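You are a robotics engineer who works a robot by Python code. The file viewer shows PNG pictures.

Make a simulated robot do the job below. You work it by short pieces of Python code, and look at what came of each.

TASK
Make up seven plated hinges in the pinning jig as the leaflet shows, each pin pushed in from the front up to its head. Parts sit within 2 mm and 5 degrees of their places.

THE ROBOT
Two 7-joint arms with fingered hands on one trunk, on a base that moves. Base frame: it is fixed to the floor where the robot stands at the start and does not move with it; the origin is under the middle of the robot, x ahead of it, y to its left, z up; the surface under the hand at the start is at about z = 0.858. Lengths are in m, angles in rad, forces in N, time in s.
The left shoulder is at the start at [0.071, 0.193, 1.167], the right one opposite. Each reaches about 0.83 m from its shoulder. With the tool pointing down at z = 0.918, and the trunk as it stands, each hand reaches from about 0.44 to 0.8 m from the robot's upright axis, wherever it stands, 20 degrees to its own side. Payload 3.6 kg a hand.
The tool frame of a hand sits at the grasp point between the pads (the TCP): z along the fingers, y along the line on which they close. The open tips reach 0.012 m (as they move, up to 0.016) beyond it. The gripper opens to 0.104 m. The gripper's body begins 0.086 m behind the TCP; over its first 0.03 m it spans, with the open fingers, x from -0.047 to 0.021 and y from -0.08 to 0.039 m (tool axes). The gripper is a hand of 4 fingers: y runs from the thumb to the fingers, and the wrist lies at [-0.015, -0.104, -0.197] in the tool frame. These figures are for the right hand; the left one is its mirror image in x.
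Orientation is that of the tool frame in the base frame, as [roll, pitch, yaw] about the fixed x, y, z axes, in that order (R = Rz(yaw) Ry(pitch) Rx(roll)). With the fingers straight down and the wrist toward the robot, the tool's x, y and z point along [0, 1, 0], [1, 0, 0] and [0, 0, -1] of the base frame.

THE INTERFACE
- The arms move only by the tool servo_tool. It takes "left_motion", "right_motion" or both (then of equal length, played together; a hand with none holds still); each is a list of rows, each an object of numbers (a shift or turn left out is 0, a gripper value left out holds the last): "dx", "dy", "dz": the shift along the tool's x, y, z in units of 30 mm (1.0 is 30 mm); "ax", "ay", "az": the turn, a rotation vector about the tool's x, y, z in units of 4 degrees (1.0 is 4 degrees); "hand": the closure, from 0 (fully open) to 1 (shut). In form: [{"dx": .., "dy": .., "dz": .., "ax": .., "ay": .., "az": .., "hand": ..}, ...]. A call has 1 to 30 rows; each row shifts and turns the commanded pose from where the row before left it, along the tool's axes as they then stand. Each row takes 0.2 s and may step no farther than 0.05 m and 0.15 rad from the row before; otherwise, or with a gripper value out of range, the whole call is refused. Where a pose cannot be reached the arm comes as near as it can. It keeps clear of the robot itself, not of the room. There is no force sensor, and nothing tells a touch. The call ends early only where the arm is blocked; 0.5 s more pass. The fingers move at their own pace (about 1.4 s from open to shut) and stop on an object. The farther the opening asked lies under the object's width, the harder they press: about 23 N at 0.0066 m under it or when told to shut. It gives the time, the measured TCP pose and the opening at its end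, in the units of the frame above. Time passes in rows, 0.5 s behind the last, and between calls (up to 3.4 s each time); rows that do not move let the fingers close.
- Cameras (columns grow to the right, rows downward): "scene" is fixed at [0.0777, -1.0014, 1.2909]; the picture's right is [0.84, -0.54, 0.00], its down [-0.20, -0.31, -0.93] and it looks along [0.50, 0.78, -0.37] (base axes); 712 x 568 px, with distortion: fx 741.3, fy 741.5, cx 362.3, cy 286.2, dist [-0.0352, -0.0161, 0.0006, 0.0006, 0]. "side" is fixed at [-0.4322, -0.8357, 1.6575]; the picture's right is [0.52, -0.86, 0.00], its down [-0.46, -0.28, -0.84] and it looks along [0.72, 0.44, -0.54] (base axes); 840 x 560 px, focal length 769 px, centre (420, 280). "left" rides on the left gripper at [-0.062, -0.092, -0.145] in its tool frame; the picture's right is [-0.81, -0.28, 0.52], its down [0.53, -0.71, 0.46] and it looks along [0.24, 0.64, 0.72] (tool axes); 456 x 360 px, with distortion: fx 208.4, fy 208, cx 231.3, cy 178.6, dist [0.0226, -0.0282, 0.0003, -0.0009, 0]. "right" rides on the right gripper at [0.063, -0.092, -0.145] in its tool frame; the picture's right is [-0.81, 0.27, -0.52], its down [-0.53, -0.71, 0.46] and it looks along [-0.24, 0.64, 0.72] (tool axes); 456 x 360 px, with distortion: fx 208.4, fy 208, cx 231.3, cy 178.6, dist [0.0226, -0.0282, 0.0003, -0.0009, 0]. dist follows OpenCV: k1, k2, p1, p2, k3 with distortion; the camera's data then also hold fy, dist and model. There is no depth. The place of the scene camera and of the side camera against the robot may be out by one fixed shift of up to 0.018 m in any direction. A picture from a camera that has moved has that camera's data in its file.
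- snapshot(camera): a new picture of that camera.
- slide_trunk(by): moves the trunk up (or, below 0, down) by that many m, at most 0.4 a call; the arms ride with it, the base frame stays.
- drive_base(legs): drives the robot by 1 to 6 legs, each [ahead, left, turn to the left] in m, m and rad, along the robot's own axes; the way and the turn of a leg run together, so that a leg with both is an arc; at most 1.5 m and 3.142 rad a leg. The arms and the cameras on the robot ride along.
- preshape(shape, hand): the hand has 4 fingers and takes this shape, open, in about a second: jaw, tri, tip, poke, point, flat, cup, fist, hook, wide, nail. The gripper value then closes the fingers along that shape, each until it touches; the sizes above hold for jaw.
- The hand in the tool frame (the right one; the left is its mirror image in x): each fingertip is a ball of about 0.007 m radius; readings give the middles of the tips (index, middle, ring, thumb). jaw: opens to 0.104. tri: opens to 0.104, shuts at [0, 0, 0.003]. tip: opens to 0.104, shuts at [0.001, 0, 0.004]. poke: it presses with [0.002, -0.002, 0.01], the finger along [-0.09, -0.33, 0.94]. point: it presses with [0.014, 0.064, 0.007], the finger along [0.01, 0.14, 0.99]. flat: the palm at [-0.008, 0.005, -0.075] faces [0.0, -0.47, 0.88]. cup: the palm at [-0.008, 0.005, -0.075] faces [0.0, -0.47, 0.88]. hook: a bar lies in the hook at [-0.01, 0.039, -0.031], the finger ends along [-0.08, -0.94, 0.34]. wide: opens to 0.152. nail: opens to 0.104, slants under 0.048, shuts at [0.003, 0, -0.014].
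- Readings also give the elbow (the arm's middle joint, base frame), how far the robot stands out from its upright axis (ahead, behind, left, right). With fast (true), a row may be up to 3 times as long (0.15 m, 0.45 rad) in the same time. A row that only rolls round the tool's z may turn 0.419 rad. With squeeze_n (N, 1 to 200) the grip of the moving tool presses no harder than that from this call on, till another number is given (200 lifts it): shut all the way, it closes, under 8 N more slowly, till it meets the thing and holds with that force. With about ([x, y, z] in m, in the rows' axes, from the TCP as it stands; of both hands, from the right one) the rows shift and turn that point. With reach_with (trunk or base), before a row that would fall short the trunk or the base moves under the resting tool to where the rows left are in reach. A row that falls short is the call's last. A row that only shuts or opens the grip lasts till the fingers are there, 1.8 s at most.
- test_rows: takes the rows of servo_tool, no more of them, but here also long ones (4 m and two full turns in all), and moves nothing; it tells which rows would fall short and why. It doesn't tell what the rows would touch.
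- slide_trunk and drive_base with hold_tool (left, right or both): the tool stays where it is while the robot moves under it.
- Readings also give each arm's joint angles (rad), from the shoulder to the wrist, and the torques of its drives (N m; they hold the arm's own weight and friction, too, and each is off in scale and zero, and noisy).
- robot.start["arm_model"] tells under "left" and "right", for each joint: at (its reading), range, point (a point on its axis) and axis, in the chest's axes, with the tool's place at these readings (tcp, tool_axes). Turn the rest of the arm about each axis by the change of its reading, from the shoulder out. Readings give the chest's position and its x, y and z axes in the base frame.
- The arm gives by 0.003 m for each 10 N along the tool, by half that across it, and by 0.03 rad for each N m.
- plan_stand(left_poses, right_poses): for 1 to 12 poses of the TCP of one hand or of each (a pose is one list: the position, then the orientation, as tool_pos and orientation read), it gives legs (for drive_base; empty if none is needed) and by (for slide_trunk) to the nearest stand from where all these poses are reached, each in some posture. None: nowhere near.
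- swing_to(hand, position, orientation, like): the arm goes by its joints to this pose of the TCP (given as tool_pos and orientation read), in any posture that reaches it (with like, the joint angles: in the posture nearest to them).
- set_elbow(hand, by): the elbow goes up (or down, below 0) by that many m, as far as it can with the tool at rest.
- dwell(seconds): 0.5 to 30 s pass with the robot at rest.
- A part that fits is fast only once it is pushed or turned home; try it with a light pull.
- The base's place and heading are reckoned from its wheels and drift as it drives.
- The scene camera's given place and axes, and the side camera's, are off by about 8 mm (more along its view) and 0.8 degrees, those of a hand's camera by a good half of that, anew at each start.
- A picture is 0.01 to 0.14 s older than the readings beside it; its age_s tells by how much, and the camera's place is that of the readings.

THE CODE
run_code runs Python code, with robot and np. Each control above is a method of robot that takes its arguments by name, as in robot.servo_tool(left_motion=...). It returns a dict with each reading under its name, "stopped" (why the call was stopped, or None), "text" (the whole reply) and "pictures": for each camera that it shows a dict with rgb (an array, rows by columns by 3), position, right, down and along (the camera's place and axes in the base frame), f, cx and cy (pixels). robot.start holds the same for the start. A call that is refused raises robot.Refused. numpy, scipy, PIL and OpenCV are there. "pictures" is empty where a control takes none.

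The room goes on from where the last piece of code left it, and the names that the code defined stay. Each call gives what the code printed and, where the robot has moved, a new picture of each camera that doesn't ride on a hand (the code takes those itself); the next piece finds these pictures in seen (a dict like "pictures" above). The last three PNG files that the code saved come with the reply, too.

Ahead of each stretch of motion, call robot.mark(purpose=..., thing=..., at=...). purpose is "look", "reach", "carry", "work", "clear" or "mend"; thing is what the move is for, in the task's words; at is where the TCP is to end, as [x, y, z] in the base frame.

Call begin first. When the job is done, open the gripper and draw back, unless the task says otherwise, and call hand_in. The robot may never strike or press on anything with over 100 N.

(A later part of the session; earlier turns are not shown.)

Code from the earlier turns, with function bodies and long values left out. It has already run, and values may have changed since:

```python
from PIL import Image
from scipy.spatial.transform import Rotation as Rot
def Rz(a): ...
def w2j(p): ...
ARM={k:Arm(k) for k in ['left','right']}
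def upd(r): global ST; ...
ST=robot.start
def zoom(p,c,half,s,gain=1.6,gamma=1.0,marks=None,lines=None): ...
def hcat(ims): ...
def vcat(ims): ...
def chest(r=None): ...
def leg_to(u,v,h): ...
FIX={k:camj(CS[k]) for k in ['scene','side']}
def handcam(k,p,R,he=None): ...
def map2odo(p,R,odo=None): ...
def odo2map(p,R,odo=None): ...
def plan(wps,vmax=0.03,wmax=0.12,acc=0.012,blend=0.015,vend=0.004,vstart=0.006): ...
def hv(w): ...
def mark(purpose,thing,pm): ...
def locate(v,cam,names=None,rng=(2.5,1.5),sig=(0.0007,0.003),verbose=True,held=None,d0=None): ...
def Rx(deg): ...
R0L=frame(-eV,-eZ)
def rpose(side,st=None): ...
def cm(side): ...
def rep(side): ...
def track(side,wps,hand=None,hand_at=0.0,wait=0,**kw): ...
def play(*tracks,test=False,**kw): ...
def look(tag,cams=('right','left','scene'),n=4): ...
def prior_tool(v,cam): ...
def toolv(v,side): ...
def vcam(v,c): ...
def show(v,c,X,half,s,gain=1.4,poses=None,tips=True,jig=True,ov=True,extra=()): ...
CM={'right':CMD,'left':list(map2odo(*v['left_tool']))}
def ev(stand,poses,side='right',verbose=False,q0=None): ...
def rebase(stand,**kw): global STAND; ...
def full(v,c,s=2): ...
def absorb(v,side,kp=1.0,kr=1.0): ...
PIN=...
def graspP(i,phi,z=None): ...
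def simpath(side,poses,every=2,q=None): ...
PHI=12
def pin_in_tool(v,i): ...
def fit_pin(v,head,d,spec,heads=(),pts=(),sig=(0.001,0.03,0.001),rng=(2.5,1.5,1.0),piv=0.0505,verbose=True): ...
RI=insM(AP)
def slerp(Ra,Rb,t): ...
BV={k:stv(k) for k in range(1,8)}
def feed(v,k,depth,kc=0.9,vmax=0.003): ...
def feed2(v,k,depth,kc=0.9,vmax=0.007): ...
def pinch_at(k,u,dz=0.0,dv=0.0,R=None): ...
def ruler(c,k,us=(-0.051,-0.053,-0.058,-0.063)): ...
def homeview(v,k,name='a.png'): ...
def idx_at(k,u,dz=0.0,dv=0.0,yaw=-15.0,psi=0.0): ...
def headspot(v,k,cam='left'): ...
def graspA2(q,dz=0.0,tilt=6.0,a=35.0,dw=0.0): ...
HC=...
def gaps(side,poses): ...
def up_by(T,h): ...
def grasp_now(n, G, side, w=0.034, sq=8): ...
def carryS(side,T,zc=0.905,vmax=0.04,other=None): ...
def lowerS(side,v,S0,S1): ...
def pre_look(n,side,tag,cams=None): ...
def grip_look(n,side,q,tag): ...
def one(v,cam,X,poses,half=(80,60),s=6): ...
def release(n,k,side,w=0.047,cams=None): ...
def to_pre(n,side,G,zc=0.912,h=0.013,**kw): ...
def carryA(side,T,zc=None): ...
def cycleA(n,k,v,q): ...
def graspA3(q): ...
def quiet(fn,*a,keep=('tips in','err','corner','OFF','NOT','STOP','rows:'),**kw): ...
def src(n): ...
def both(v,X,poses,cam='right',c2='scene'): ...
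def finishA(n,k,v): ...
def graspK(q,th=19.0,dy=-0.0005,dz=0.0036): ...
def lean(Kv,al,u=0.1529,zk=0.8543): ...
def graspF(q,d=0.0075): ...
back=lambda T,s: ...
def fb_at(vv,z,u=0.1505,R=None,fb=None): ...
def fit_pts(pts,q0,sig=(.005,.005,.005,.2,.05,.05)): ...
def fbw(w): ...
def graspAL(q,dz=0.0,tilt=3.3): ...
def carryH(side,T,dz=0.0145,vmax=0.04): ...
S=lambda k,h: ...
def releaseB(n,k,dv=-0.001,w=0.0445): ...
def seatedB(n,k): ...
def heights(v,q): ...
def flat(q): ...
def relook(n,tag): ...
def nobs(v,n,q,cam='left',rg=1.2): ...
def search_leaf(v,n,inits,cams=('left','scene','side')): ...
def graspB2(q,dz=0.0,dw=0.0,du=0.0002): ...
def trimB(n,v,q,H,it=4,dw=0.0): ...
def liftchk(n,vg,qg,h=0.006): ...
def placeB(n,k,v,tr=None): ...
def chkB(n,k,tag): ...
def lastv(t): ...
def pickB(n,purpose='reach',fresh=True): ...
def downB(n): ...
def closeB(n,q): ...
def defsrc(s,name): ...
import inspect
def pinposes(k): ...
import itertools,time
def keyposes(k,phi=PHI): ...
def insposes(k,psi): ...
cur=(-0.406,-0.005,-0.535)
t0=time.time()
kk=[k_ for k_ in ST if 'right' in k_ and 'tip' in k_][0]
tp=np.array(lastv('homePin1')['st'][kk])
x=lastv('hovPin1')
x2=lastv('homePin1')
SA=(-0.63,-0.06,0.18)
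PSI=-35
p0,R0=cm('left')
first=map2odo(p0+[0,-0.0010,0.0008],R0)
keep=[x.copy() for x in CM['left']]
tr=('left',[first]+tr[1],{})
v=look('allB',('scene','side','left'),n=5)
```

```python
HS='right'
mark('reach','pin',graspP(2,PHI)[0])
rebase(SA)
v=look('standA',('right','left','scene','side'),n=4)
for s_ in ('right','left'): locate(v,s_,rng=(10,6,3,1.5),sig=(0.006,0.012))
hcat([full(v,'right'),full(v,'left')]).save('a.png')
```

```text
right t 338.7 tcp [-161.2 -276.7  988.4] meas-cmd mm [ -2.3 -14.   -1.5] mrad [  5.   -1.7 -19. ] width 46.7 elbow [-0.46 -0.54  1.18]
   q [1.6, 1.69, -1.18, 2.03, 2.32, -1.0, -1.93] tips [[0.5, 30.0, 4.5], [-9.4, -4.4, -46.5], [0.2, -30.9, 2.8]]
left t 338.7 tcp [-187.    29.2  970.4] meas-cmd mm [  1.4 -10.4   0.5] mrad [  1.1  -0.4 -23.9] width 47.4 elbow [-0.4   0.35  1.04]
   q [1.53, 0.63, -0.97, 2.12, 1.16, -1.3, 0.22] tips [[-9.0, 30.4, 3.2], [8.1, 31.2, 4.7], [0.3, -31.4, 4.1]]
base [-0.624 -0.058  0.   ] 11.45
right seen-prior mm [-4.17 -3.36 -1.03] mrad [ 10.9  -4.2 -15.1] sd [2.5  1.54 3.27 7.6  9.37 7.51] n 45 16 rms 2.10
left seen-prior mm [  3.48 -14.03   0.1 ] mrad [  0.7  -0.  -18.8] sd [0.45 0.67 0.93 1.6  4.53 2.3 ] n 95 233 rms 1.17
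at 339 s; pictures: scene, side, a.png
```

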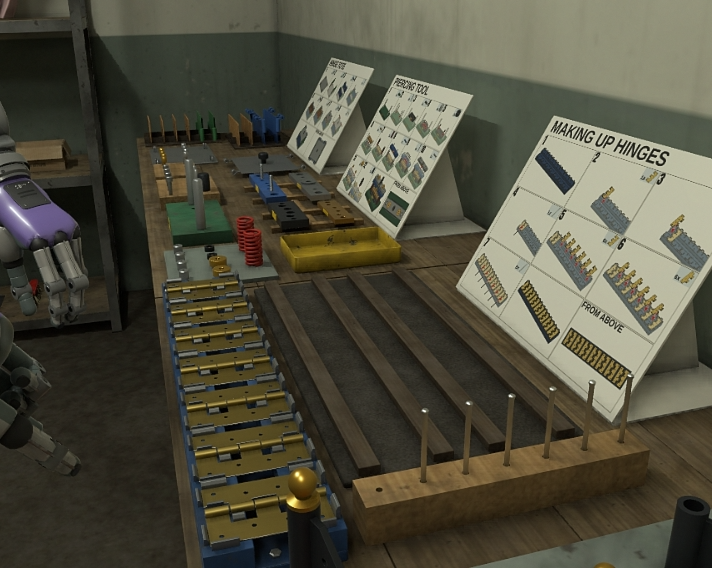

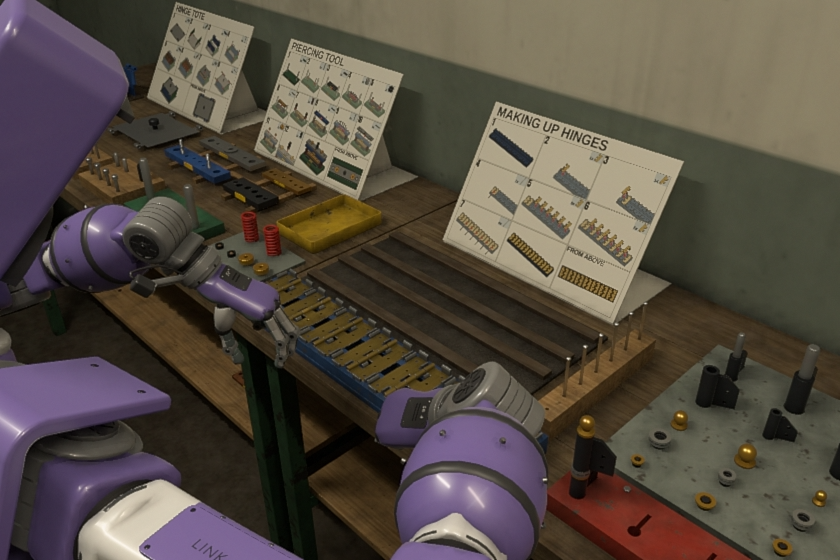

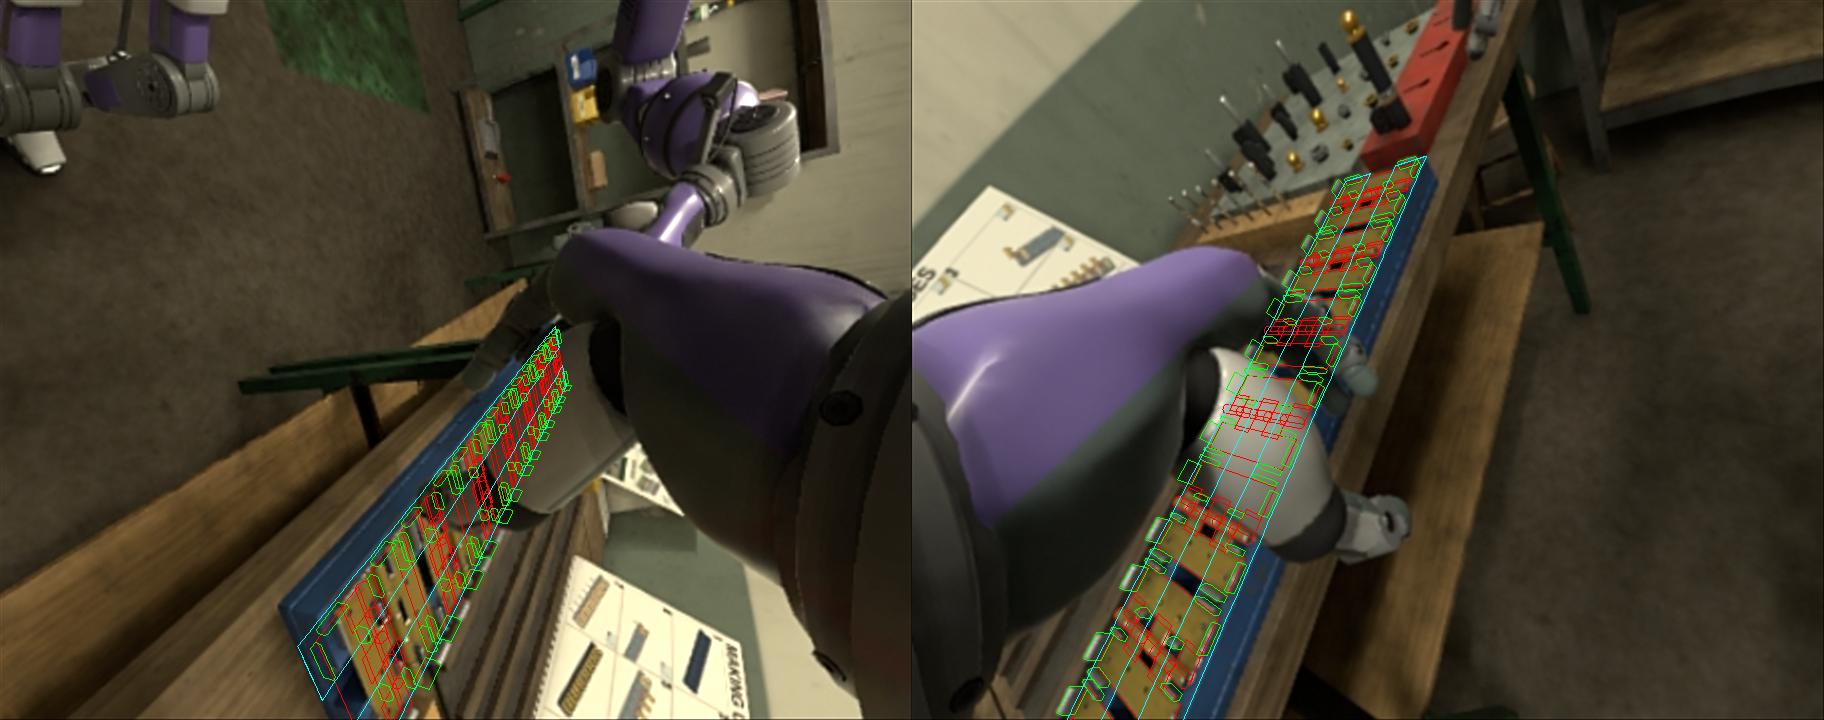

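```python
locate(v,'right',rng=(4,3,1.5),sig=(0.003,0.006),d0=np.array([0.0013,-0.0175,-0.0015,0,0,-0.014]))
x=lastv('prePin1')
hcat([full(v,'right'),full(x,'right')]).save('a.png')
print(type(FIX), list(FIX.keys()) if isinstance(FIX,dict) else len(FIX)); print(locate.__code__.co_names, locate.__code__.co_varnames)
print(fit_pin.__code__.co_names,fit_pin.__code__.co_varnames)
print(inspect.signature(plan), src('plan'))
```

```text
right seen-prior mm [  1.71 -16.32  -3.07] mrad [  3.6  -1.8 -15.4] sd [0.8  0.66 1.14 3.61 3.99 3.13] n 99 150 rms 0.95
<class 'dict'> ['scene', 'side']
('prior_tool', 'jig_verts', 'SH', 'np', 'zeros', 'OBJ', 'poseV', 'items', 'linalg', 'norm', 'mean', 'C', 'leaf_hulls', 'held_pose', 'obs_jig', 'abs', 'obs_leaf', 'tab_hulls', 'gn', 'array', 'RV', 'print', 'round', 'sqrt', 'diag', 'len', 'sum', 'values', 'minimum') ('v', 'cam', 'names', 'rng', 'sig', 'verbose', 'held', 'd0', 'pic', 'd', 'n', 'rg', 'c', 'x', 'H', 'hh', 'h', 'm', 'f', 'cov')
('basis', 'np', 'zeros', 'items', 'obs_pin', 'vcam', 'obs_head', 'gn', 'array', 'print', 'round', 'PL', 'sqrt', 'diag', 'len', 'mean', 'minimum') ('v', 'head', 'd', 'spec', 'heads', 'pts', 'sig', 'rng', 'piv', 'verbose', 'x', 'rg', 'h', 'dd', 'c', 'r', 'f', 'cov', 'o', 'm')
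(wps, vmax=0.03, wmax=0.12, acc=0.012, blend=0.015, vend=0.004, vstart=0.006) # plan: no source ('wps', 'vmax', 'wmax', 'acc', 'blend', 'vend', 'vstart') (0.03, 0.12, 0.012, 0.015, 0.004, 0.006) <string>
at 339 s; pictures: a.png
```

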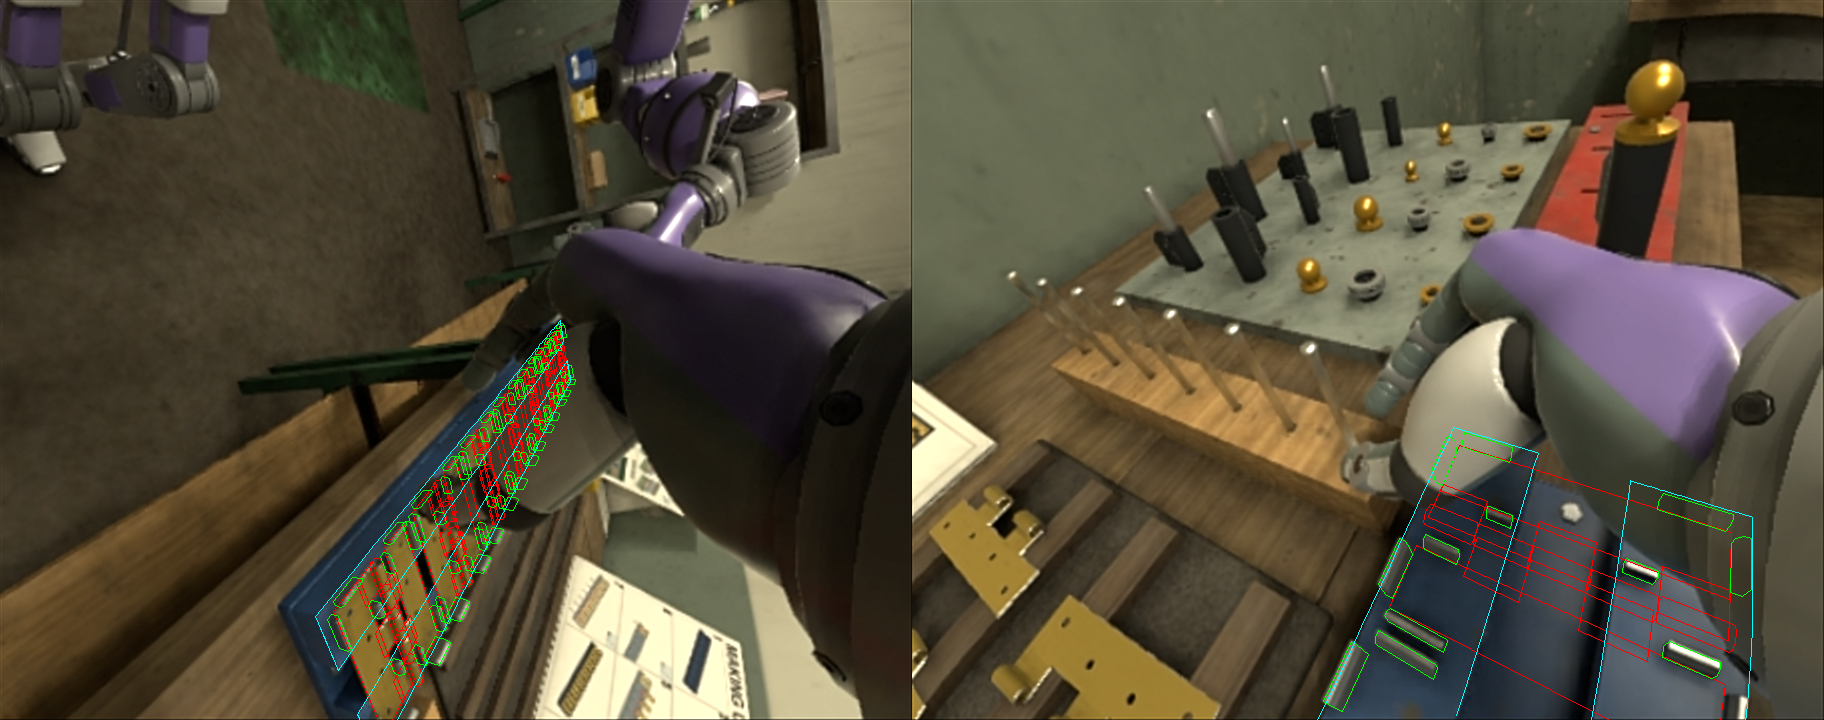

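```python
absorb(v,'right',0.95,[.3,.3,.8]); absorb(v,'left',0.95,[.3,.3,.8]); vA=v
from scipy.ndimage import map_coordinates, gaussian_filter
from scipy.optimize import least_squares
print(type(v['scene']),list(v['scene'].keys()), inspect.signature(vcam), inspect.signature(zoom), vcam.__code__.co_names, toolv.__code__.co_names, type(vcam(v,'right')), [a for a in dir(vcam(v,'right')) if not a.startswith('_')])
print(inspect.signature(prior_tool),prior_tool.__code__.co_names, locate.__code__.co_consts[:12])
BK=dict(u0=0.0756,u1=0.3558,v0=-0.2954,v1=-0.2554,z0=0.858,z1=0.8898)
def bsegs(B):
    u0,u1,v0,v1,z0,z1=[B[k_] for k_ in ('u0','u1','v0','v1','z0','z1')]
    return {'topL':([u0,v1,z1],[u1,v1,z1]),'topR':([u0,v0,z1],[u1,v0,z1]),'topF':([u0,v0,z1],[u0,v1,z1]),'topB':([u1,v0,z1],[u1,v1,z1]),
            'botL':([u0,v1,z0],[u1,v1,z0]),'botR':([u0,v0,z0],[u1,v0,z0]),'vLB':([u1,v1,z0],[u1,v1,z1]),'vRF':([u0,v0,z0],[u0,v0,z1]),'vRB':([u1,v0,z0],[u1,v0,z1]),'vLF':([u0,v1,z0],[u0,v1,z1])}
def bshow(v,cam,X,half,s,B=None,gain=1.5):
    c=vcam(v,cam); L=[(c.proj(np.linspace(a,b,8)),(255,0,0)) for a,b in bsegs(B or BK).values()]
    for i,P in PIN.items(): L.append((c.proj(np.array([P['head'],P['foot']])),(0,255,0)))
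    return zoom(v[cam],c.proj(np.array(X)),half,s,gain,lines=L)
vcat([bshow(v,'scene',[0.2,-0.275,0.9],(170,95),4.5),bshow(lastv('prePin1'),'right',[0.14,-0.275,0.905],(125,85),6)]).save('a.png')
```

```text
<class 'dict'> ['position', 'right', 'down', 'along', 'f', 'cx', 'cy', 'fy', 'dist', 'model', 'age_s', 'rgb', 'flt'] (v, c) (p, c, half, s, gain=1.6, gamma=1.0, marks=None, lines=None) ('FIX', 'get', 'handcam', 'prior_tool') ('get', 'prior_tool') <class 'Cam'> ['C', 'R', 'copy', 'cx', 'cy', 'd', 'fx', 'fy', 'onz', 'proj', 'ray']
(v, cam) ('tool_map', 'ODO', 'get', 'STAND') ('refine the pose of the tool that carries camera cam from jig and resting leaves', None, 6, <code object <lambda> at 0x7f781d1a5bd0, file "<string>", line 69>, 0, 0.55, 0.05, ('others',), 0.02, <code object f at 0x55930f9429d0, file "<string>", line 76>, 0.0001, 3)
at 339 s; pictures: a.png
```

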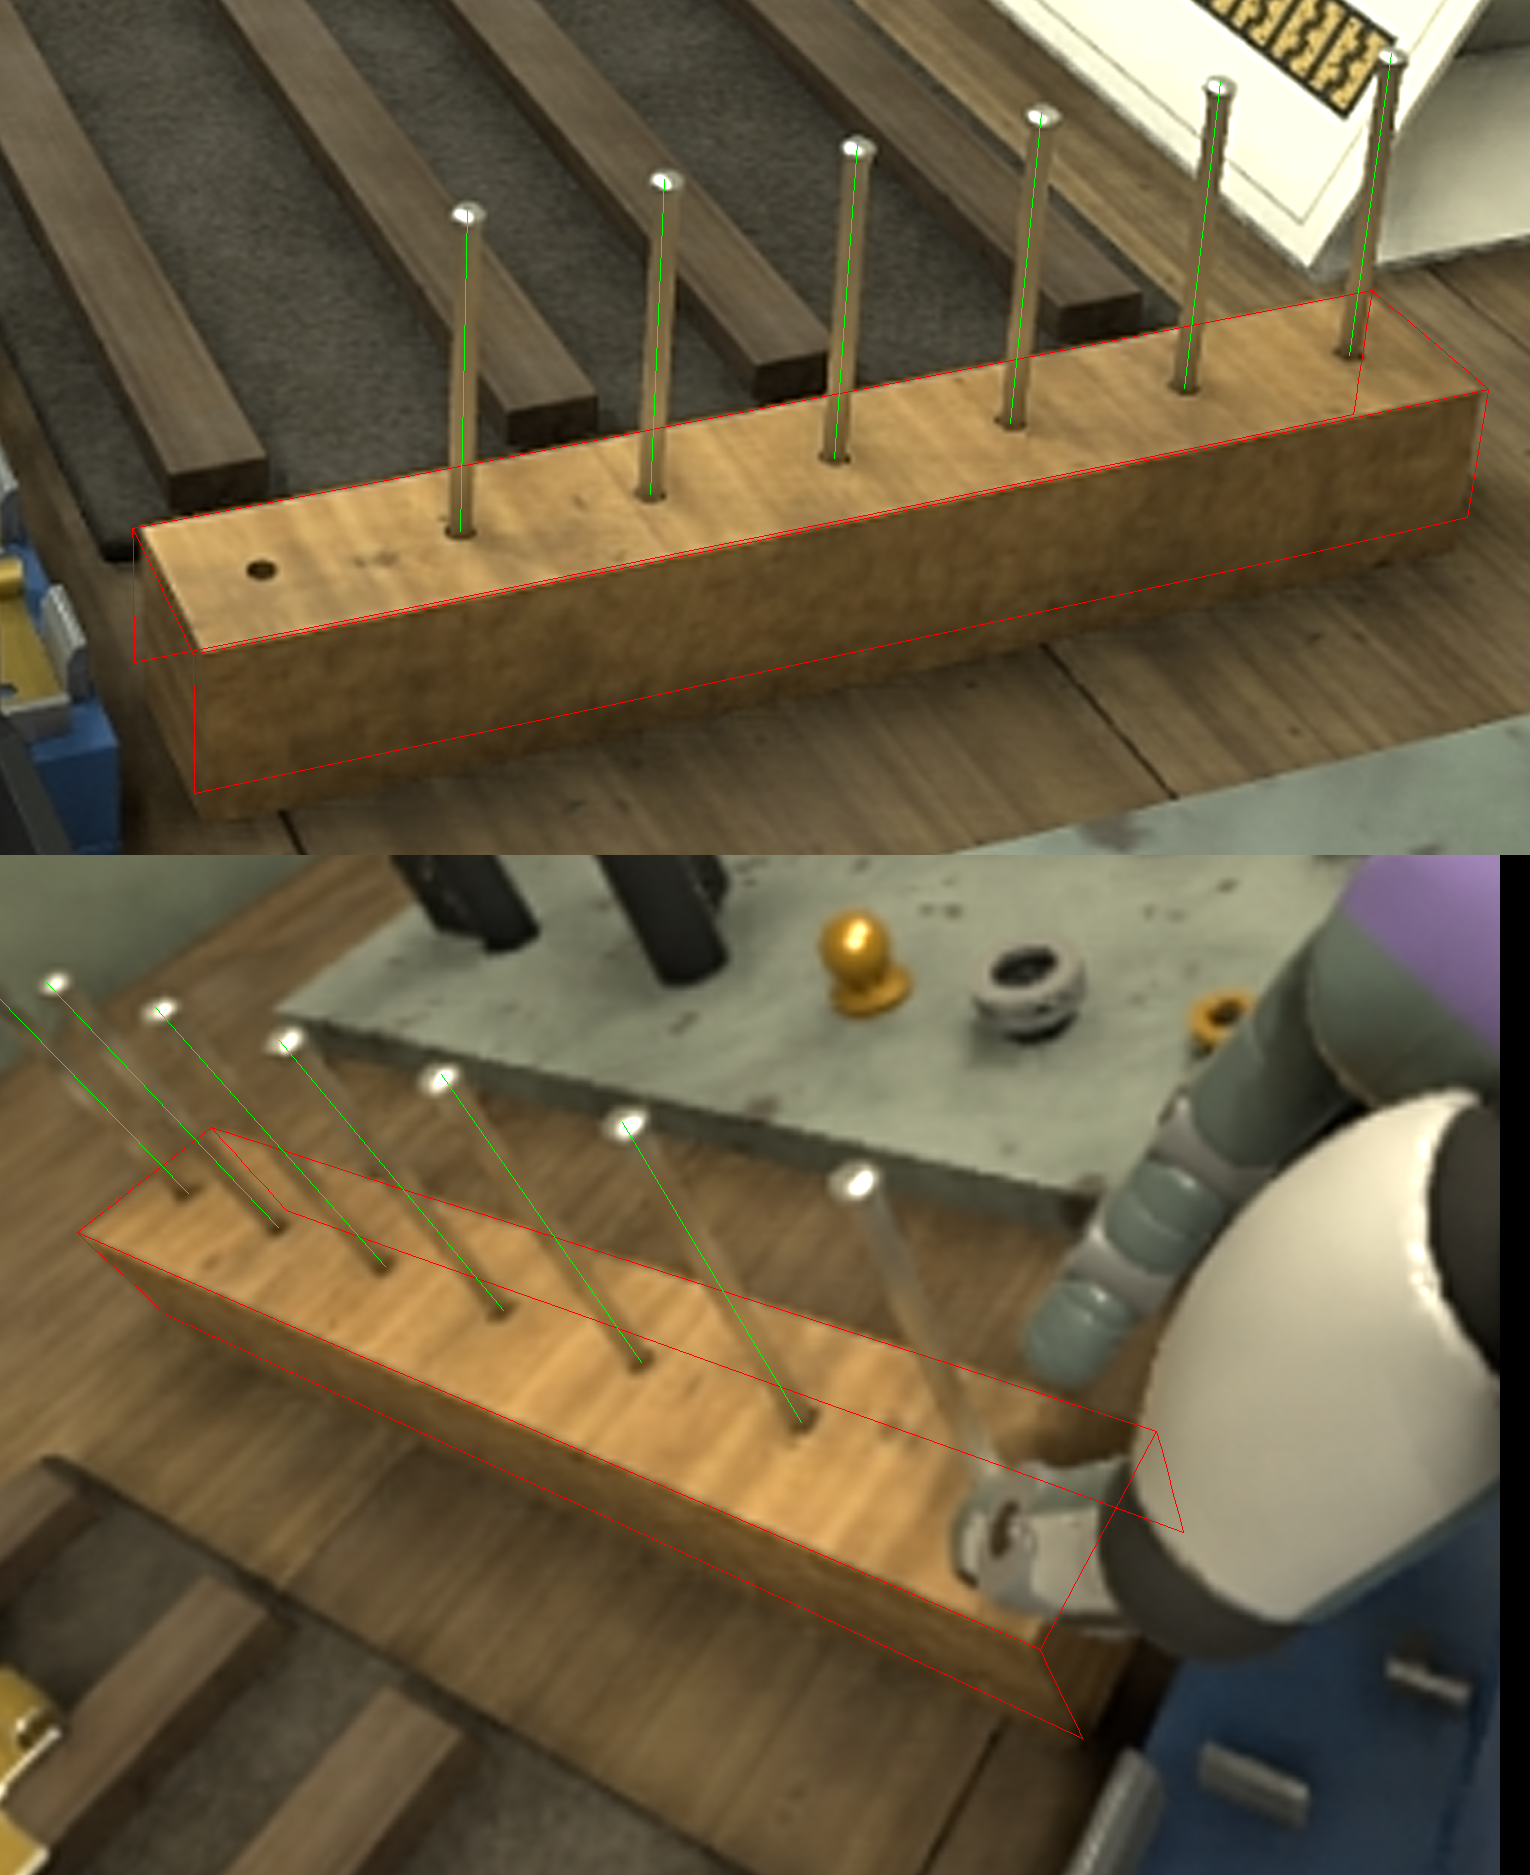

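```python
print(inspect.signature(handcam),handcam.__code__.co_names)
s='''
BK=dict(u0=0.0765,u1=0.3550,v0=-0.2954,v1=-0.2554,z0=0.852,z1=0.8898)
HOFF=np.zeros(3)
def lum(pic): 
    a=np.asarray(pic.get('flt',pic['rgb']),float); return a@[0.4,0.45,0.15] if a.ndim==3 else a
def obs_block(pic,c,i,rng):
    I=gaussian_filter(lum(pic),0.6); ui=0.0957+0.04*(i-1); B=BK; out=[]; cen=c.proj(np.array([[0.2,-0.2754,B['z1']]]))[0]
    PL_=[c.proj(np.array([P['head'],P['foot']])) for j,P in PIN.items() if j>=i]
    segs=[('L',[max(ui-0.004,B['u0']+.004),B['v1'],B['z1']],[B['u1']-0.004,B['v1'],B['z1']],[0,-1,0]),('R',[ui+0.018,B['v0'],B['z1']],[B['u1']-0.003,B['v0'],B['z1']],[0,1,0]),('B',[B['u1'],B['v0']+0.004,B['z1']],[B['u1'],B['v1']-0.004,B['z1']],[-1,0,0])]
    for nm,a,b,inw in segs:
        a,b=np.array(a),np.array(b)
        if nm!='B' and b[0]<=a[0]: continue
        L=np.linalg.norm(c.proj(a)-c.proj(b))
        for t in np.linspace(0,1,max(int(L/2.5),2)):
            X=a+(b-a)*t; p=c.proj(X); tg=c.proj(X+1e-3*(b-a)/np.linalg.norm(b-a))-p; tg/=np.linalg.norm(tg); nn=np.array([-tg[1],tg[0]])
            if nn@(c.proj(X+1e-3*np.array(inw))-p)<0: nn=-nn
            if not(6<p[0]<450 and 6<p[1]<354): continue
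            if any(np.linalg.norm(p-(q0+np.clip((p-q0)@(q1-q0)/((q1-q0)@(q1-q0)),0,1)*(q1-q0)))<5 for q0,q1 in PL_): continue
            ts=np.arange(-rng-1,rng+1.01,0.25); pr=np.mean([map_coordinates(I,[(p[1]+o*tg[1]+ts*nn[1]),(p[0]+o*tg[0]+ts*nn[0])],order=1) for o in (-1,0,1)],0)
            g=pr[4:]-pr[:-4]; tt=ts[2:-2]; j=np.argmax(g)
            if j in(0,len(g)-1) or g[j]<6: continue
            w=np.maximum(g[max(j-4,0):j+5]-0.6*g[j],0); off=(w*tt[max(j-4,0):j+5]).sum()/w.sum(); out.append((nm,X,nn,p+off*nn))
    return out
def obs_heads(pic,c,i,rng):
    a=np.asarray(pic.get('flt',pic['rgb']),float); I=a.min(2); out=[]; r=int(rng+2.5)
    for j,P in PIN.items():
        if j<i: continue
        X=P['head']+HOFF; p=c.proj(X); x,y=np.round(p).astype(int)
        if not(r+3<x<452-r and r+3<y<356-r): continue
        w=gaussian_filter(I,0.7)[y-r:y+r+1,x-r:x+r+1]; yy,xx=np.unravel_index(w.argmax(),w.shape); x,y=x-r+xx,y-r+yy
        w=I[y-3:y+4,x-3:x+4]; w=np.maximum(w-0.72*w.max(),0); yy,xx=np.mgrid[y-3:y+4,x-3:x+4]; out.append((j,X,np.array([(w*xx).sum(),(w*yy).sum()])/w.sum()))
    return out
def locateP(v,i,rngs=(5,2.5,1.5),sig=(0.003,0.005),d0=None,verbose=True,store=True):
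    p0,R0=prior_tool(v,'right'); d=np.zeros(6) if d0 is None else np.array(d0,float); dp=d.copy()
    camf=lambda d:handcam2(v,p0+d[:3],RV(d[3:])@R0)
    for rg in rngs:
        c=camf(d); E=obs_block(v['right'],c,i,rg); Hd=obs_heads(v['right'],c,i,rg)
        XE=np.array([e[1] for e in E]); NE=np.array([e[2] for e in E]); PE=np.array([e[3] for e in E])
        def f(d):
            c=camf(d); r=[((c.proj(XE)-PE)*NE).sum(1)/0.7]+[(c.proj(h[1])-h[2])/0.35 for h in Hd]
            return np.r_[np.concatenate(r),(d-dp)[:3]/sig[0],(d-dp)[3:]/sig[1]]
        S_=least_squares(f,d,loss='soft_l1',x_scale=1e-3); d=S_.x
    cov=np.linalg.inv(S_.jac.T@S_.jac); c=camf(d)
    if verbose: print('err locP',np.round(d*1000,2),'sd',np.round(np.sqrt(np.diag(cov))[:3]*1000,2),{k_:sum(e[0]==k_ for e in E) for k_ in 'LRB'},'rms %.2f'%np.sqrt(np.mean((((c.proj(XE)-PE)*NE).sum(1))**2)),'heads',[np.round(h[2]-c.proj(h[1]),1).tolist() for h in Hd])
    if store: v['right_tool']=(p0+d[:3],RV(d[3:])@R0); v['right_cam']=c; v['right_d']=d
    return d
'''
defsrc(s,'locateP_v1')
x=lastv('prePin1'); print(x['right_d']*1000, x['right']['flt'].shape, x['right']['flt'].max())
c=vcam(x,'right'); E=obs_block(x['right'],c,2,2.5)
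for nm in 'LRB': 
    r=[(e[3]-c.proj(e[1]))@e[2] for e in E if e[0]==nm]; print(nm,len(r),np.round(np.median(r),2),np.round(np.std(r),2))
print([(h[0],np.round(h[2]-c.proj(h[1]),2)) for h in obs_heads(x['right'],c,2,2)])
```

```text
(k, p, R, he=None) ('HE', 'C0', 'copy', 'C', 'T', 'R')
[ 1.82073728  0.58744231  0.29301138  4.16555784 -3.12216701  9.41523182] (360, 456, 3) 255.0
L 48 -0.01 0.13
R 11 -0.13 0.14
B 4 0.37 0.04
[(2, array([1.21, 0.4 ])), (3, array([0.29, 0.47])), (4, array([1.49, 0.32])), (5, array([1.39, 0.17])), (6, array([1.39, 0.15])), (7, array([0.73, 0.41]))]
at 339 s; pictures: none, as the robot has not moved
```

```python
handcam2=lambda v,p,R:handcam('right',p,R)
print(np.abs(handcam('right',*x['right_tool']).C-x['right_cam'].C).max())
Hd=obs_heads(x['right'],c,2,2)
HOFF=np.r_[least_squares(lambda o:np.concatenate([c.proj(h[1]+[o[0],o[1],0])-h[2] for h in Hd]),[0,0],x_scale=1e-3,loss='soft_l1',f_scale=0.4).x,0]; print(HOFF*1000)
BK['u1']=0.3550-0.0009
for t in ('prePin1','atPin1'):
    y=lastv(t); print(t,np.round(y['right_d']*1000,2)); locateP(y,2,store=False)
# plan
def clearance(side,poses,q=None,every=1):
    q=np.array(ST[side+'_joint angles']) if q is None else q; c=chest(); gm=9; mm=9; em=0; dq=0
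    for p,R in poses[::every]:
        q2,e,m,el=ARM[side].ik(p,R,q,c,it=25,center=0.1); dq=max(dq,np.abs(q2-q).max()); q=q2
        pm,Rm=odo2map(p,R); w=pm+Rm@[-0.015*(1 if side=='right' else -1),-0.104,-0.197]; E=w2j(el)
        for t in np.linspace(0,1,12):
            X=w+(E-w)*t; gm=min(gm,np.hypot(max(np.hypot(X[0]-0.005,X[1]+0.397)-0.016,0),max(X[2]-1.015,0))-0.06)
        mm=min(mm,m); em=max(em,e)
    return dict(arm_post=round(gm*1000),margin=round(mm,2),err=round(em,4),dq=round(dq,2),q=np.round(q,2).tolist(),elbow=np.round(E,2).tolist())
G=graspP(2,PHI); hdir=np.array([np.cos(np.radians(PHI)),np.sin(np.radians(PHI)),0]); PRE=(G[0]-0.014*hdir,G[1])
p0,R0=cm('right'); print(np.round(p0,3),np.round(R0,2)); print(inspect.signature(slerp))
print(np.degrees(Rot.from_matrix(R0.T@G[1]).as_rotvec()))
print(np.round(ST['right_joint angles'],2)); ev(SA,[G]+insposes(5,PSI)+insposes(7,PSI),verbose=True)
```

```text
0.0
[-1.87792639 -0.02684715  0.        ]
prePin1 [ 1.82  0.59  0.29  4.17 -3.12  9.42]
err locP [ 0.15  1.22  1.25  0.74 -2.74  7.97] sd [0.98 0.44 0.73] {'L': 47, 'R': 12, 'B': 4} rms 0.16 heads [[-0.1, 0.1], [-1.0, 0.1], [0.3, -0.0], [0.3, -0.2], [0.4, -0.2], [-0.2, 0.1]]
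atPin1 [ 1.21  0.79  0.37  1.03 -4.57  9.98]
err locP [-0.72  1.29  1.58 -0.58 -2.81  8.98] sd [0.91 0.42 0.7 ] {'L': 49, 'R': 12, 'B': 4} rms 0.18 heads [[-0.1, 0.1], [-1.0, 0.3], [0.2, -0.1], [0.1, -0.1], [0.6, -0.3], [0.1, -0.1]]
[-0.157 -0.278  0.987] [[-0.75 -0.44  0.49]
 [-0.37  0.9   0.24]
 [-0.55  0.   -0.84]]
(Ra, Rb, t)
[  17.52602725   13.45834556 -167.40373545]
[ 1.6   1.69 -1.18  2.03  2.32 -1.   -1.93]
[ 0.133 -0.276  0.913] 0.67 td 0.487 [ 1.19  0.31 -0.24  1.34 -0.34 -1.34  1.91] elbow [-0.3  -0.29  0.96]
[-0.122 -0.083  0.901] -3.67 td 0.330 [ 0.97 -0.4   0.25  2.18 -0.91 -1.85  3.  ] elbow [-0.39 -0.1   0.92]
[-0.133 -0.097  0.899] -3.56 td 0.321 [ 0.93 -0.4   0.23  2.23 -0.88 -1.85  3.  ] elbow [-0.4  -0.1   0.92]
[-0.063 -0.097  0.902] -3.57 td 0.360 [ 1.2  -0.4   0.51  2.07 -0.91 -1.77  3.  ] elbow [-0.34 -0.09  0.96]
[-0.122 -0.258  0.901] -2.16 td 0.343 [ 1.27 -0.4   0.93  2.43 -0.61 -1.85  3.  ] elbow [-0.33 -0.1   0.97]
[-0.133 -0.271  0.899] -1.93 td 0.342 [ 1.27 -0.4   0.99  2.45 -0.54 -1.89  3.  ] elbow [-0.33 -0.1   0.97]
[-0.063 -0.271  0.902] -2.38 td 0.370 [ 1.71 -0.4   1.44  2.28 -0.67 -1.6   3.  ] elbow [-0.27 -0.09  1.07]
at 339 s; pictures: none, as the robot has not moved
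```

```python
s='''
SOFF=0.0
def obs_shafts(pic,c,i,rng,PN=None):
    I=gaussian_filter(lum(pic),0.5); out=[]
    for j,P in (PN or PIN).items():
        if j<i or j>i+3: continue
        tg=c.proj(P['head'])-c.proj(P['foot']); tg/=np.linalg.norm(tg); nn=np.array([-tg[1],tg[0]]); nn*=np.sign(nn[0]); rp=0.0024*c.fx/np.linalg.norm(P['foot']-c.C)*1.05
        for z in np.arange(0.8935,0.925,0.0025):
            X=P['foot']+(P['head']-P['foot'])*(z-P['foot'][2])/(P['head'][2]-P['foot'][2]); Y=c.C+(X-c.C)*(BK['z1']-c.C[2])/(X[2]-c.C[2])
            if Y[1]<BK['v0']+0.003 or Y[0]>BK['u1']-0.004 or (j==i and z<0.8985): continue
            p=c.proj(X); ts=np.arange(-rng-rp-2,rng+rp+2.01,0.125); pr=np.mean([map_coordinates(I,[p[1]+o*tg[1]+ts*nn[1],p[0]+o*tg[0]+ts*nn[0]],order=1) for o in (-0.7,0,0.7)],0)
            g=lambda t:np.interp(t+0.6,ts,pr)-np.interp(t-0.6,ts,pr); tt=np.arange(-rng,rng+.001,0.05); sc=np.sqrt(np.maximum(-g(tt-rp),0)*np.maximum(g(tt+rp),0)); m=sc.argmax()
            if 0<m<len(tt)-1 and sc[m]>4: w=np.maximum(sc-0.75*sc[m],0)*(np.abs(tt-tt[m])<1.2); out.append((j,X,nn,p+((w*tt).sum()/w.sum()-SOFF)*nn))
    return out
'''
defsrc(s,'obs_shafts_v1')
PN={1:dict(head=np.array([0.0957,-0.2754,0.9611]),foot=np.array([0.0957,-0.2754,0.8898])),**PIN}
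x=lastv('prePin1'); c=vcam(x,'right'); O=obs_shafts(x['right'],c,1,2.5,PN)
for j in range(1,5): print(j,[round(float((e[3]-c.proj(e[1]))@e[2]),2) for e in O if e[0]==j])
M1=RI@Rz(np.pi/2)
def wayP(i,p0,R0):
    G=graspP(i,PHI); h=np.array([np.cos(np.radians(PHI)),np.sin(np.radians(PHI)),0]); PRE=(G[0]-0.014*h,G[1])
    return [(np.array([-0.045,-0.245,0.985]),M1),(PRE[0]+[-0.04,0.003,0.035],G[1]),PRE]
p0,R0=cm('right')
tr=track('right',wayP(2,p0,R0),vmax=0.05,wmax=0.24,blend=0.02,acc=0.014,vend=0.006,hand=hv(0.018),hand_at=0.2)
print(len(tr[1]),tr[2],gaps('right',tr[1]),clearance('right',tr[1]))
r=play(tr,test=True,fast=True) if False else None
simpath('right',tr[1],every=2)
LV=(np.array([-0.03,0.10,0.945]),Rz(0.0)@Rx(-15)@R0L)
trl=track('left',[LV],vmax=0.03); print(len(trl[1]),clearance('left',trl[1]))
```

```text
1 [0.17, -0.01, 0.17, 0.24]
2 [0.16, -0.02, 0.08, 0.17, 0.19, 0.01, 0.07, 0.03, 0.17, 0.1, -0.11]
3 [-0.01, -0.12, -0.23, -0.16, -0.22, -0.17, -0.17, -0.18, -0.27, -0.11]
4 [-0.3, -0.3, -0.23, -0.14, -0.06, 0.04, -0.02, -0.11, 0.04, -0.01, -0.12]
44 {3: 0.8269230769230769} {'post': -4, 'pins': 5} {'arm_post': 13, 'margin': np.float64(0.0), 'err': np.float64(0.0526), 'dq': np.float64(0.59), 'q': [2.39, 0.58, -2.57, 1.46, 0.84, -1.0, -3.0], 'elbow': [-0.23, -0.33, 1.23]}
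0 tcp [-154 -277  987] wrist [-199 -416 1156] elbow [-459 -540 1182] m 0.50 e 0.0000 [ 1.61  1.68 -1.19  2.01  2.34 -0.96 -1.93]
2 tcp [-136 -272  987] wrist [-218 -421 1131] elbow [-475 -542 1185] m 0.39 e 0.0000 [ 1.63  1.74 -1.32  2.06  2.47 -0.67 -1.88]
4 tcp [-109 -264  986] wrist [-246 -402 1095] elbow [-486 -544 1174] m 0.26 e 0.0000 [ 1.82  1.76 -1.62  2.17  2.6  -0.2  -1.78]
6 tcp [ -81 -256  986] wrist [-265 -354 1067] elbow [-463 -541 1167] m 0.22 e 0.0000 [ 1.77  1.68 -1.69  2.29  2.58  0.38 -1.51]
8 tcp [ -54 -248  985] wrist [-264 -286 1052] elbow [-404 -523 1144] m 0.10 e 0.0000 [ 1.68  1.47 -1.64  2.35  2.76  0.99 -1.4 ]
10 tcp [ -18 -252  977] wrist [-229 -240 1048] elbow [-355 -494 1113] m 0.00 e 0.0265 [ 1.57  1.27 -1.47  2.24  2.86  1.34 -1.17]
12 tcp [  23 -262  965] wrist [-176 -216 1054] elbow [-358 -432  987] m 0.00 e 0.0347 [ 0.94  0.86 -0.55  2.05  2.86  1.45 -1.35]
14 tcp [  54 -270  956] wrist [-138 -217 1056] elbow [-361 -341  920] m 0.02 e 0.0000 [ 0.88  0.48 -0.19  1.9   2.84  1.37 -1.56]
16 tcp [  55 -270  955] wrist [-155 -268 1031] elbow [-394 -403  937] m 0.00 e 0.0502 [ 0.74  0.68 -0.17  1.93  2.86  0.97 -1.78]
18 tcp [  56 -270  955] wrist [-149 -327 1021] elbow [-379 -496 1072] m 0.00 e 0.0020 [ 1.05  1.22 -0.83  1.84  2.86  0.55 -1.33]
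20 tcp [  58 -271  954] wrist [-122 -380 1028] elbow [-378 -501 1090] m 0.41 e 0.0000 [ 1.16  1.27 -0.91  1.67  2.45  0.05 -1.2 ]
22 tcp [  59 -271  954] wrist [ -80 -417 1050] elbow [-362 -478 1052] m 0.70 e 0.0000 [ 1.06  1.1  -0.52  1.43  2.17 -0.58 -1.41]
24 tcp [  60 -271  954] wrist [ -32 -428 1083] elbow [-318 -445 1054] m 0.86 e 0.0000 [ 1.29  0.96 -0.53  1.16  2.   -1.1  -1.72]
26 tcp [  62 -272  953] wrist [  12 -412 1120] elbow [-273 -408 1083] m 0.54 e 0.0000 [ 1.57  0.84 -0.66  0.91  1.83 -1.46 -2.05]
28 tcp [  63 -272  953] wrist [  43 -373 1151] elbow [-243 -373 1118] m 0.34 e 0.0000 [ 1.78  0.74 -0.88  0.74  1.67 -1.66 -2.4 ]
30 tcp [  64 -272  952] wrist [  53 -320 1170] elbow [-231 -354 1140] m 0.28 e 0.0000 [ 1.9   0.68 -1.12  0.75  1.55 -1.73 -2.68]
32 tcp [  66 -273  952] wrist [  41 -263 1174] elbow [-231 -356 1153] m 0.12 e 0.0000 [ 1.98  0.7  -1.36  0.93  1.45 -1.71 -2.88]
34 tcp [  67 -273  952] wrist [  10 -217 1160] elbow [-236 -368 1171] m 0.00 e 0.0065 [ 2.08  0.74 -1.64  1.19  1.33 -1.63 -3.  ]
36 tcp [  68 -273  951] wrist [ -33 -191 1132] elbow [-242 -370 1222] m 0.00 e 0.0258 [ 2.35  0.73 -2.15  1.44  1.26 -1.4  -3.  ]
38 tcp [  70 -274  951] wrist [ -77 -191 1097] elbow [-246 -350 1270] m 0.00 e 0.0198 [ 2.55  0.62 -2.57  1.66  1.04 -1.17 -3.  ]
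40 tcp [  78 -275  947] wrist [ -93 -205 1073] elbow [-249 -362 1262] m 0.00 e 0.0430 [ 2.53  0.67 -2.57  1.72  0.77 -1.14 -3.  ]
42 tcp [ 112 -279  920] wrist [ -57 -208 1048] elbow [-232 -339 1239] m 0.00 e 0.0418 [ 2.42  0.59 -2.57  1.5   0.83 -1.03 -3.  ]
43 tcp [ 119 -279  913] wrist [ -49 -209 1042] elbow [-229 -333 1233] m 0.00 e 0.0438 [ 2.39  0.58 -2.57  1.46  0.84 -1.   -3.  ]
9 {'arm_post': 526, 'margin': np.float64(0.45), 'err': np.float64(0.0), 'dq': np.float64(0.26), 'q': [1.81, 0.2, -0.96, 0.57, 1.87, -1.56, -1.48], 'elbow': [-0.3, 0.24, 1.11]}
at 339 s; pictures: none, as the robot has not moved
```

```python
s=src('locateP').replace("E=obs_block(v['right'],c,i,rg);","E=obs_block(v['right'],c,i,rg)+[('S',)+e[1:] for e in obs_shafts(v['right'],c,i,min(rg,3.5))];").replace("'LRB'","'LRBS'").replace("-h[2])/0.35","-h[2])/np.array([0.7,0.35])").replace(".sum(1)/0.7]",".sum(1)/np.array([0.45 if e[0]=='S' else 0.6 for e in E])]")
defsrc(s,'locateP_v2')
for t in ('prePin1','atPin1'):
    y=lastv(t); print(t,np.round(y['right_d']*1000,2)); locateP(y,2,store=False)
s='''
from scipy.ndimage import gaussian_filter1d
def plan2(wps,vmax=0.04,wmax=0.2,acc=0.014,blend=0.012,vstart=0.005,vend=0.005):
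    k=vmax/wmax; P=[];Q=[]; ds=0.0005
    for (p0,R0),(p1,R1) in zip(wps[:-1],wps[1:]):
        rv=Rot.from_matrix(R0.T@R1).as_rotvec(); L=max(np.linalg.norm(np.array(p1)-p0),k*np.linalg.norm(rv)); m=max(int(L/ds),1); t=np.arange(m)/m
        P.append(np.array(p0)+np.outer(t,np.array(p1)-p0)); Q.append((Rot.from_matrix(R0)*Rot.from_rotvec(np.outer(t,rv))).as_quat())
    P=np.vstack(P+[[wps[-1][0]]]); Q=np.vstack(Q+[[Rot.from_matrix(wps[-1][1]).as_quat()]])
    for j in range(1,len(Q)):
        if Q[j]@Q[j-1]<0: Q[j]=-Q[j]
    def sm(A):
        n=min(int(4*blend/ds)+1,len(A)-1); B=np.vstack([2*A[0]-A[n:0:-1],A,2*A[-1]-A[-2:-n-2:-1]]); return gaussian_filter1d(B,blend/ds,axis=0,mode='nearest')[n:-n]
    P=sm(P); Q=sm(Q); Q/=np.linalg.norm(Q,axis=1)[:,None]; Rr=Rot.from_quat(Q)
    d=np.maximum(np.linalg.norm(np.diff(P,axis=0),axis=1),k*(Rr[:-1].inv()*Rr[1:]).magnitude()); S_=np.r_[0,np.cumsum(d)]
    vv=np.minimum(vmax,np.sqrt(np.minimum(vstart**2+2*acc*S_,vend**2+2*acc*(S_[-1]-S_)))); T=np.r_[0,np.cumsum(d/(0.5*(vv[1:]+vv[:-1])))]; n=int(np.ceil(T[-1]))
    out=[]
    for t in np.arange(1,n+1)*T[-1]/n:
        x=np.interp(t,T,np.arange(len(T))); j=min(int(x),len(T)-2); f=x-j; qq=Q[j]*(1-f)+Q[j+1]*f
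        out.append((P[j]*(1-f)+P[j+1]*f,Rot.from_quat(qq).as_matrix()))
    out[-1]=(np.array(wps[-1][0],float),wps[-1][1]); return out
def track2(side,wps,hands=None,start=None,**kw):
    return (side,[map2odo(*T) for T in plan2([start or cm(side)]+list(wps),**kw)],hands or {})
'''
defsrc(s,'plan2_v1')
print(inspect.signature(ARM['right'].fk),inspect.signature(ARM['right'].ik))
q0=np.array(ST['right_joint angles']); c=chest(); print(ARM['right'].fk(q0,c) if True else '')
```

```text
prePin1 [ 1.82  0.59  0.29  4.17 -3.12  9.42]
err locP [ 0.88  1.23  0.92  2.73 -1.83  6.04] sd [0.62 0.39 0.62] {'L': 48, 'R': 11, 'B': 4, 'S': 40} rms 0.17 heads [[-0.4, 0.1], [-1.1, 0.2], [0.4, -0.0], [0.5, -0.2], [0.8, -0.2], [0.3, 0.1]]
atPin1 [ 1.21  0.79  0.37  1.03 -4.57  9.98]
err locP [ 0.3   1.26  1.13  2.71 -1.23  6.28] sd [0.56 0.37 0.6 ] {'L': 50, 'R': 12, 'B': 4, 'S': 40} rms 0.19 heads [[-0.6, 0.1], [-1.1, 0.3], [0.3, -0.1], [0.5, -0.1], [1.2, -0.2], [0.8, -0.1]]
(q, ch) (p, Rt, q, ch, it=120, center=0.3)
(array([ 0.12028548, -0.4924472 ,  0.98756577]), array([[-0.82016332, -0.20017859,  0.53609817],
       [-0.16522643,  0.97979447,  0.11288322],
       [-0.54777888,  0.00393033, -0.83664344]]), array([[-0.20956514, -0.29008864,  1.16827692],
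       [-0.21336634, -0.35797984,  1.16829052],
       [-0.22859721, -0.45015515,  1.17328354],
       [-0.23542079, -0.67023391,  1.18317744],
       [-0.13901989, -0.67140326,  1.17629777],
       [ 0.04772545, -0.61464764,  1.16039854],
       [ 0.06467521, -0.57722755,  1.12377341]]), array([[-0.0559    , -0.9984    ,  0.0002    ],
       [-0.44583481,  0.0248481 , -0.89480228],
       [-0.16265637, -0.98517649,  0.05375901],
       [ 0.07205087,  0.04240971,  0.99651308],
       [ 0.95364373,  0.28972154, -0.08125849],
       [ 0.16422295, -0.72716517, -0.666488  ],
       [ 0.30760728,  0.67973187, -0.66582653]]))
at 339 s; pictures: none, as the robot has not moved
```

```python
def jsweep(T,qseed,side='right',show_=False):
    c=chest(); q0=np.array(ST[side+'_joint angles']); pw,Rw=map2odo(*T); q1,e,m,el=ARM[side].ik(pw,Rw,np.array(qseed),c,center=0.05); poses=[]; gm=9; zmin=9
    for t in np.linspace(0,1,21):
        q=q0+(q1-q0)*t; p,R,J,A=ARM[side].fk(q,c); poses.append((p,R)); pm,Rm=odo2map(p,R); w=w2j(J[5]); E=w2j(J[3])
        for s_ in np.linspace(0,1,12):
            X=w+(E-w)*s_; gm=min(gm,np.hypot(max(np.hypot(X[0]-0.005,X[1]+0.397)-0.016,0),max(X[2]-1.015,0))-0.06)
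        H=HC@Rm.T+pm; over=H[H[:,0]>-0.09]; zmin=min(zmin,over[:,2].min() if len(over) else 9)
        if show_ and round(t*20)%2==0: print(np.round(pm*1000).astype(int),np.round(w*1000).astype(int),np.round(E*1000).astype(int))
    return np.round(q1,2).tolist(),round(e,4),gaps(side,poses),round(gm*1000),round(zmin,3)
G=graspP(2,PHI); PRE=(G[0]-0.014*hdir,G[1])
for off in ([-0.06,0.01,0.06],[-0.12,0.03,0.08],[-0.18,0.03,0.08]):
    for seed in ([1.19,0.31,-0.24,1.34,-0.34,-1.34,1.91],[1.3,0.8,-0.8,1.7,0.1,-1.35,2.3]):
        print(off,jsweep((PRE[0]+off,PRE[1]),seed))
jsweep((PRE[0]+[-0.06,0.01,0.06],PRE[1]),[1.3,0.8,-0.8,1.7,0.1,-1.35,2.3],show_=True)
```

```text
[-0.06, 0.01, 0.06] ([1.04, 0.29, -0.09, 1.81, -0.38, -1.63, 1.7], np.float64(0.0), {'post': 53, 'pins': 59}, 154, np.float64(0.947))
[-0.06, 0.01, 0.06] ([1.26, 0.77, -0.67, 1.81, 0.1, -1.71, 2.26], np.float64(0.0), {'post': 43, 'pins': 66}, 133, np.float64(0.905))
[-0.12, 0.03, 0.08] ([0.96, 0.18, -0.06, 2.07, -0.49, -1.78, 1.58], np.float64(0.0), {'post': 84, 'pins': 118}, 161, np.float64(0.94))
[-0.12, 0.03, 0.08] ([1.23, 0.82, -0.68, 2.07, 0.12, -1.92, 2.32], np.float64(0.0), {'post': 78, 'pins': 128}, 154, np.float64(0.905))
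[-0.18, 0.03, 0.08] ([0.83, 0.11, -0.03, 2.3, -0.58, -1.85, 1.47], np.float64(0.0), {'post': 109, 'pins': 167}, 164, np.float64(0.94))
[-0.18, 0.03, 0.08] ([1.3, 0.99, -0.87, 2.3, 0.26, -2.01, 2.56], np.float64(0.0077), {'post': 109, 'pins': 184}, 165, np.float64(0.928))
[-163 -276  988] [-201 -415 1160] [-461 -540 1183]
[-161 -283  961] [-184 -393 1156] [-436 -534 1171]
[-152 -291  942] [-168 -370 1151] [-412 -527 1157]
[-138 -294  929] [-155 -348 1146] [-390 -517 1142]
[-118 -293  920] [-144 -325 1140] [-370 -505 1126]
[ -92 -286  915] [-134 -303 1134] [-352 -491 1108]
[ -62 -277  914] [-126 -281 1128] [-337 -475 1090]
[ -28 -267  919] [-120 -259 1122] [-324 -458 1071]
[   7 -261  930] [-115 -239 1115] [-314 -439 1052]
[  38 -261  949] [-111 -219 1109] [-306 -419 1033]
[  59 -269  973] [-108 -200 1102] [-301 -398 1014]
at 339 s; pictures: none, as the robot has not moved
```

```python
T1=(PRE[0]+[-0.07,0.01,0.085],PRE[1]); js=jsweep(T1,[1.19,0.31,-0.24,1.34,-0.34,-1.34,1.91]); print(js)
assert js[2]['post']>45 and js[4]>0.94
pm,Rm=rpose('right') if 'side' in rpose.__code__.co_varnames or rpose.__code__.co_argcount==1 else rpose(ST,'right')
offp=pm-CM['right'][0]; offR=Rm@CM['right'][1].T; print(np.round(offp*1000,1),np.round(Rot.from_matrix(offR).as_rotvec()*1000,1))
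pw,Rw=map2odo(*T1); mark('reach','pin',G[0])
r=upd(robot.swing_to(hand='right',position=(pw+offp).tolist(),orientation=Rot.from_matrix(offR@Rw).as_euler('xyz').tolist(),like=js[0])); print(r['stopped'])
CM['right'][0],CM['right'][1]=pw,Rw; rep('right')
tr=track2('right',[(PRE[0]+[-0.02,-0.003,0.012],PRE[1]),(PRE[0]-0.004*hdir,PRE[1])],{0:hv(0.018)},vmax=0.03,blend=0.008)
LV=(np.array([-0.04,0.10,0.945]),Rx(-15)@R0L); trl=track2('left',[LV],vmax=0.035)
print(gaps('right',tr[1]),clearance('right',tr[1]),len(tr[1]),len(trl[1]))
r=play(tr,trl,test=True)
if 'every row' in r['text']:
    play(tr,trl); v=look('prePin2',('right','scene'),n=6); locate(v,'right',rng=(6,3,1.5),sig=(0.003,0.008)); dj=v['right_d'].copy(); pin_in_tool(v,2)
    locateP(v,2,rngs=(3,1.5),d0=dj); pin_in_tool(v,2)
    bshow(v,'right',[0.17,-0.275,0.905],(125,85),6).save('a.png')
```

```text
([1.07, 0.27, -0.07, 1.87, -0.38, -1.7, 1.64], np.float64(0.0), {'post': 53, 'pins': 80}, 159, np.float64(0.952))
[-3.5  2.5  1.4] [ 3.5 -2.1 -6.6]
None
right t 343.5 tcp [  45.5 -266.4  999.9] meas-cmd mm [-3.7  2.8  1.9] mrad [ 2.1  2.2 -4.8] width 46.7 elbow [-0.3  -0.4   1.02]
   q [1.31, 0.8, -0.67, 1.88, 0.14, -1.8, 2.26] tips [[0.5, 30.0, 4.5], [-9.4, -4.4, -46.5], [0.2, -30.9, 2.8]]
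{'post': 34, 'pins': 9} {'arm_post': 115, 'margin': np.float64(0.25), 'err': np.float64(0.0), 'dq': np.float64(0.09), 'q': [1.22, 0.6, -0.57, 1.47, -0.06, -1.45, 2.18], 'elbow': [-0.3, -0.36, 0.98]} 6 7
7 rows: every row is in reach
right t 345.4 tcp [ 111.1 -278.1  914.8] meas-cmd mm [-4.2  2.   1.9] mrad [ 2.1  2.2 -2.8] width 18.1 elbow [-0.29 -0.38  1.01]
   q [1.29, 0.69, -0.74, 1.49, 0.05, -1.46, 2.3] tips [[-0.2, 15.5, 4.2], [-7.3, -4.3, -46.9], [-0.9, -17.0, 3.1]]
left t 345.4 tcp [-42.1 101.3 947. ] meas-cmd mm [-2.1  1.2  2. ] mrad [ -2.9   0.3 -11.9] width 47.4 elbow [-0.31  0.26  1.09]
   q [1.74, 0.25, -0.86, 0.71, 1.8, -1.58, -1.41] tips [[-9.0, 30.4, 3.2], [8.1, 31.2, 4.7], [0.3, -31.4, 4.1]]
right seen-prior mm [2.11 0.44 5.48] mrad [0.  3.  0.1] sd [0.29 0.55 1.05 7.85 7.47 4.2 ] n 26 82 rms 1.35
pin rel. pinch: roll-out 15.81  y -0.01  pinch z 916.1
err locP [1.81 0.73 2.43 5.15 5.83 1.69] sd [0.43 0.31 0.58] {'L': 54, 'R': 17, 'B': 3, 'S': 42} rms 0.15 heads [[-1.1, 0.2], [-1.5, 0.4], [0.5, -0.3], [0.3, 0.1], [1.4, -0.4], [0.9, 0.2]]
pin rel. pinch: roll-out 16.07  y 0.38  pinch z 913.0
at 345 s; pictures: scene, side, a.png
```

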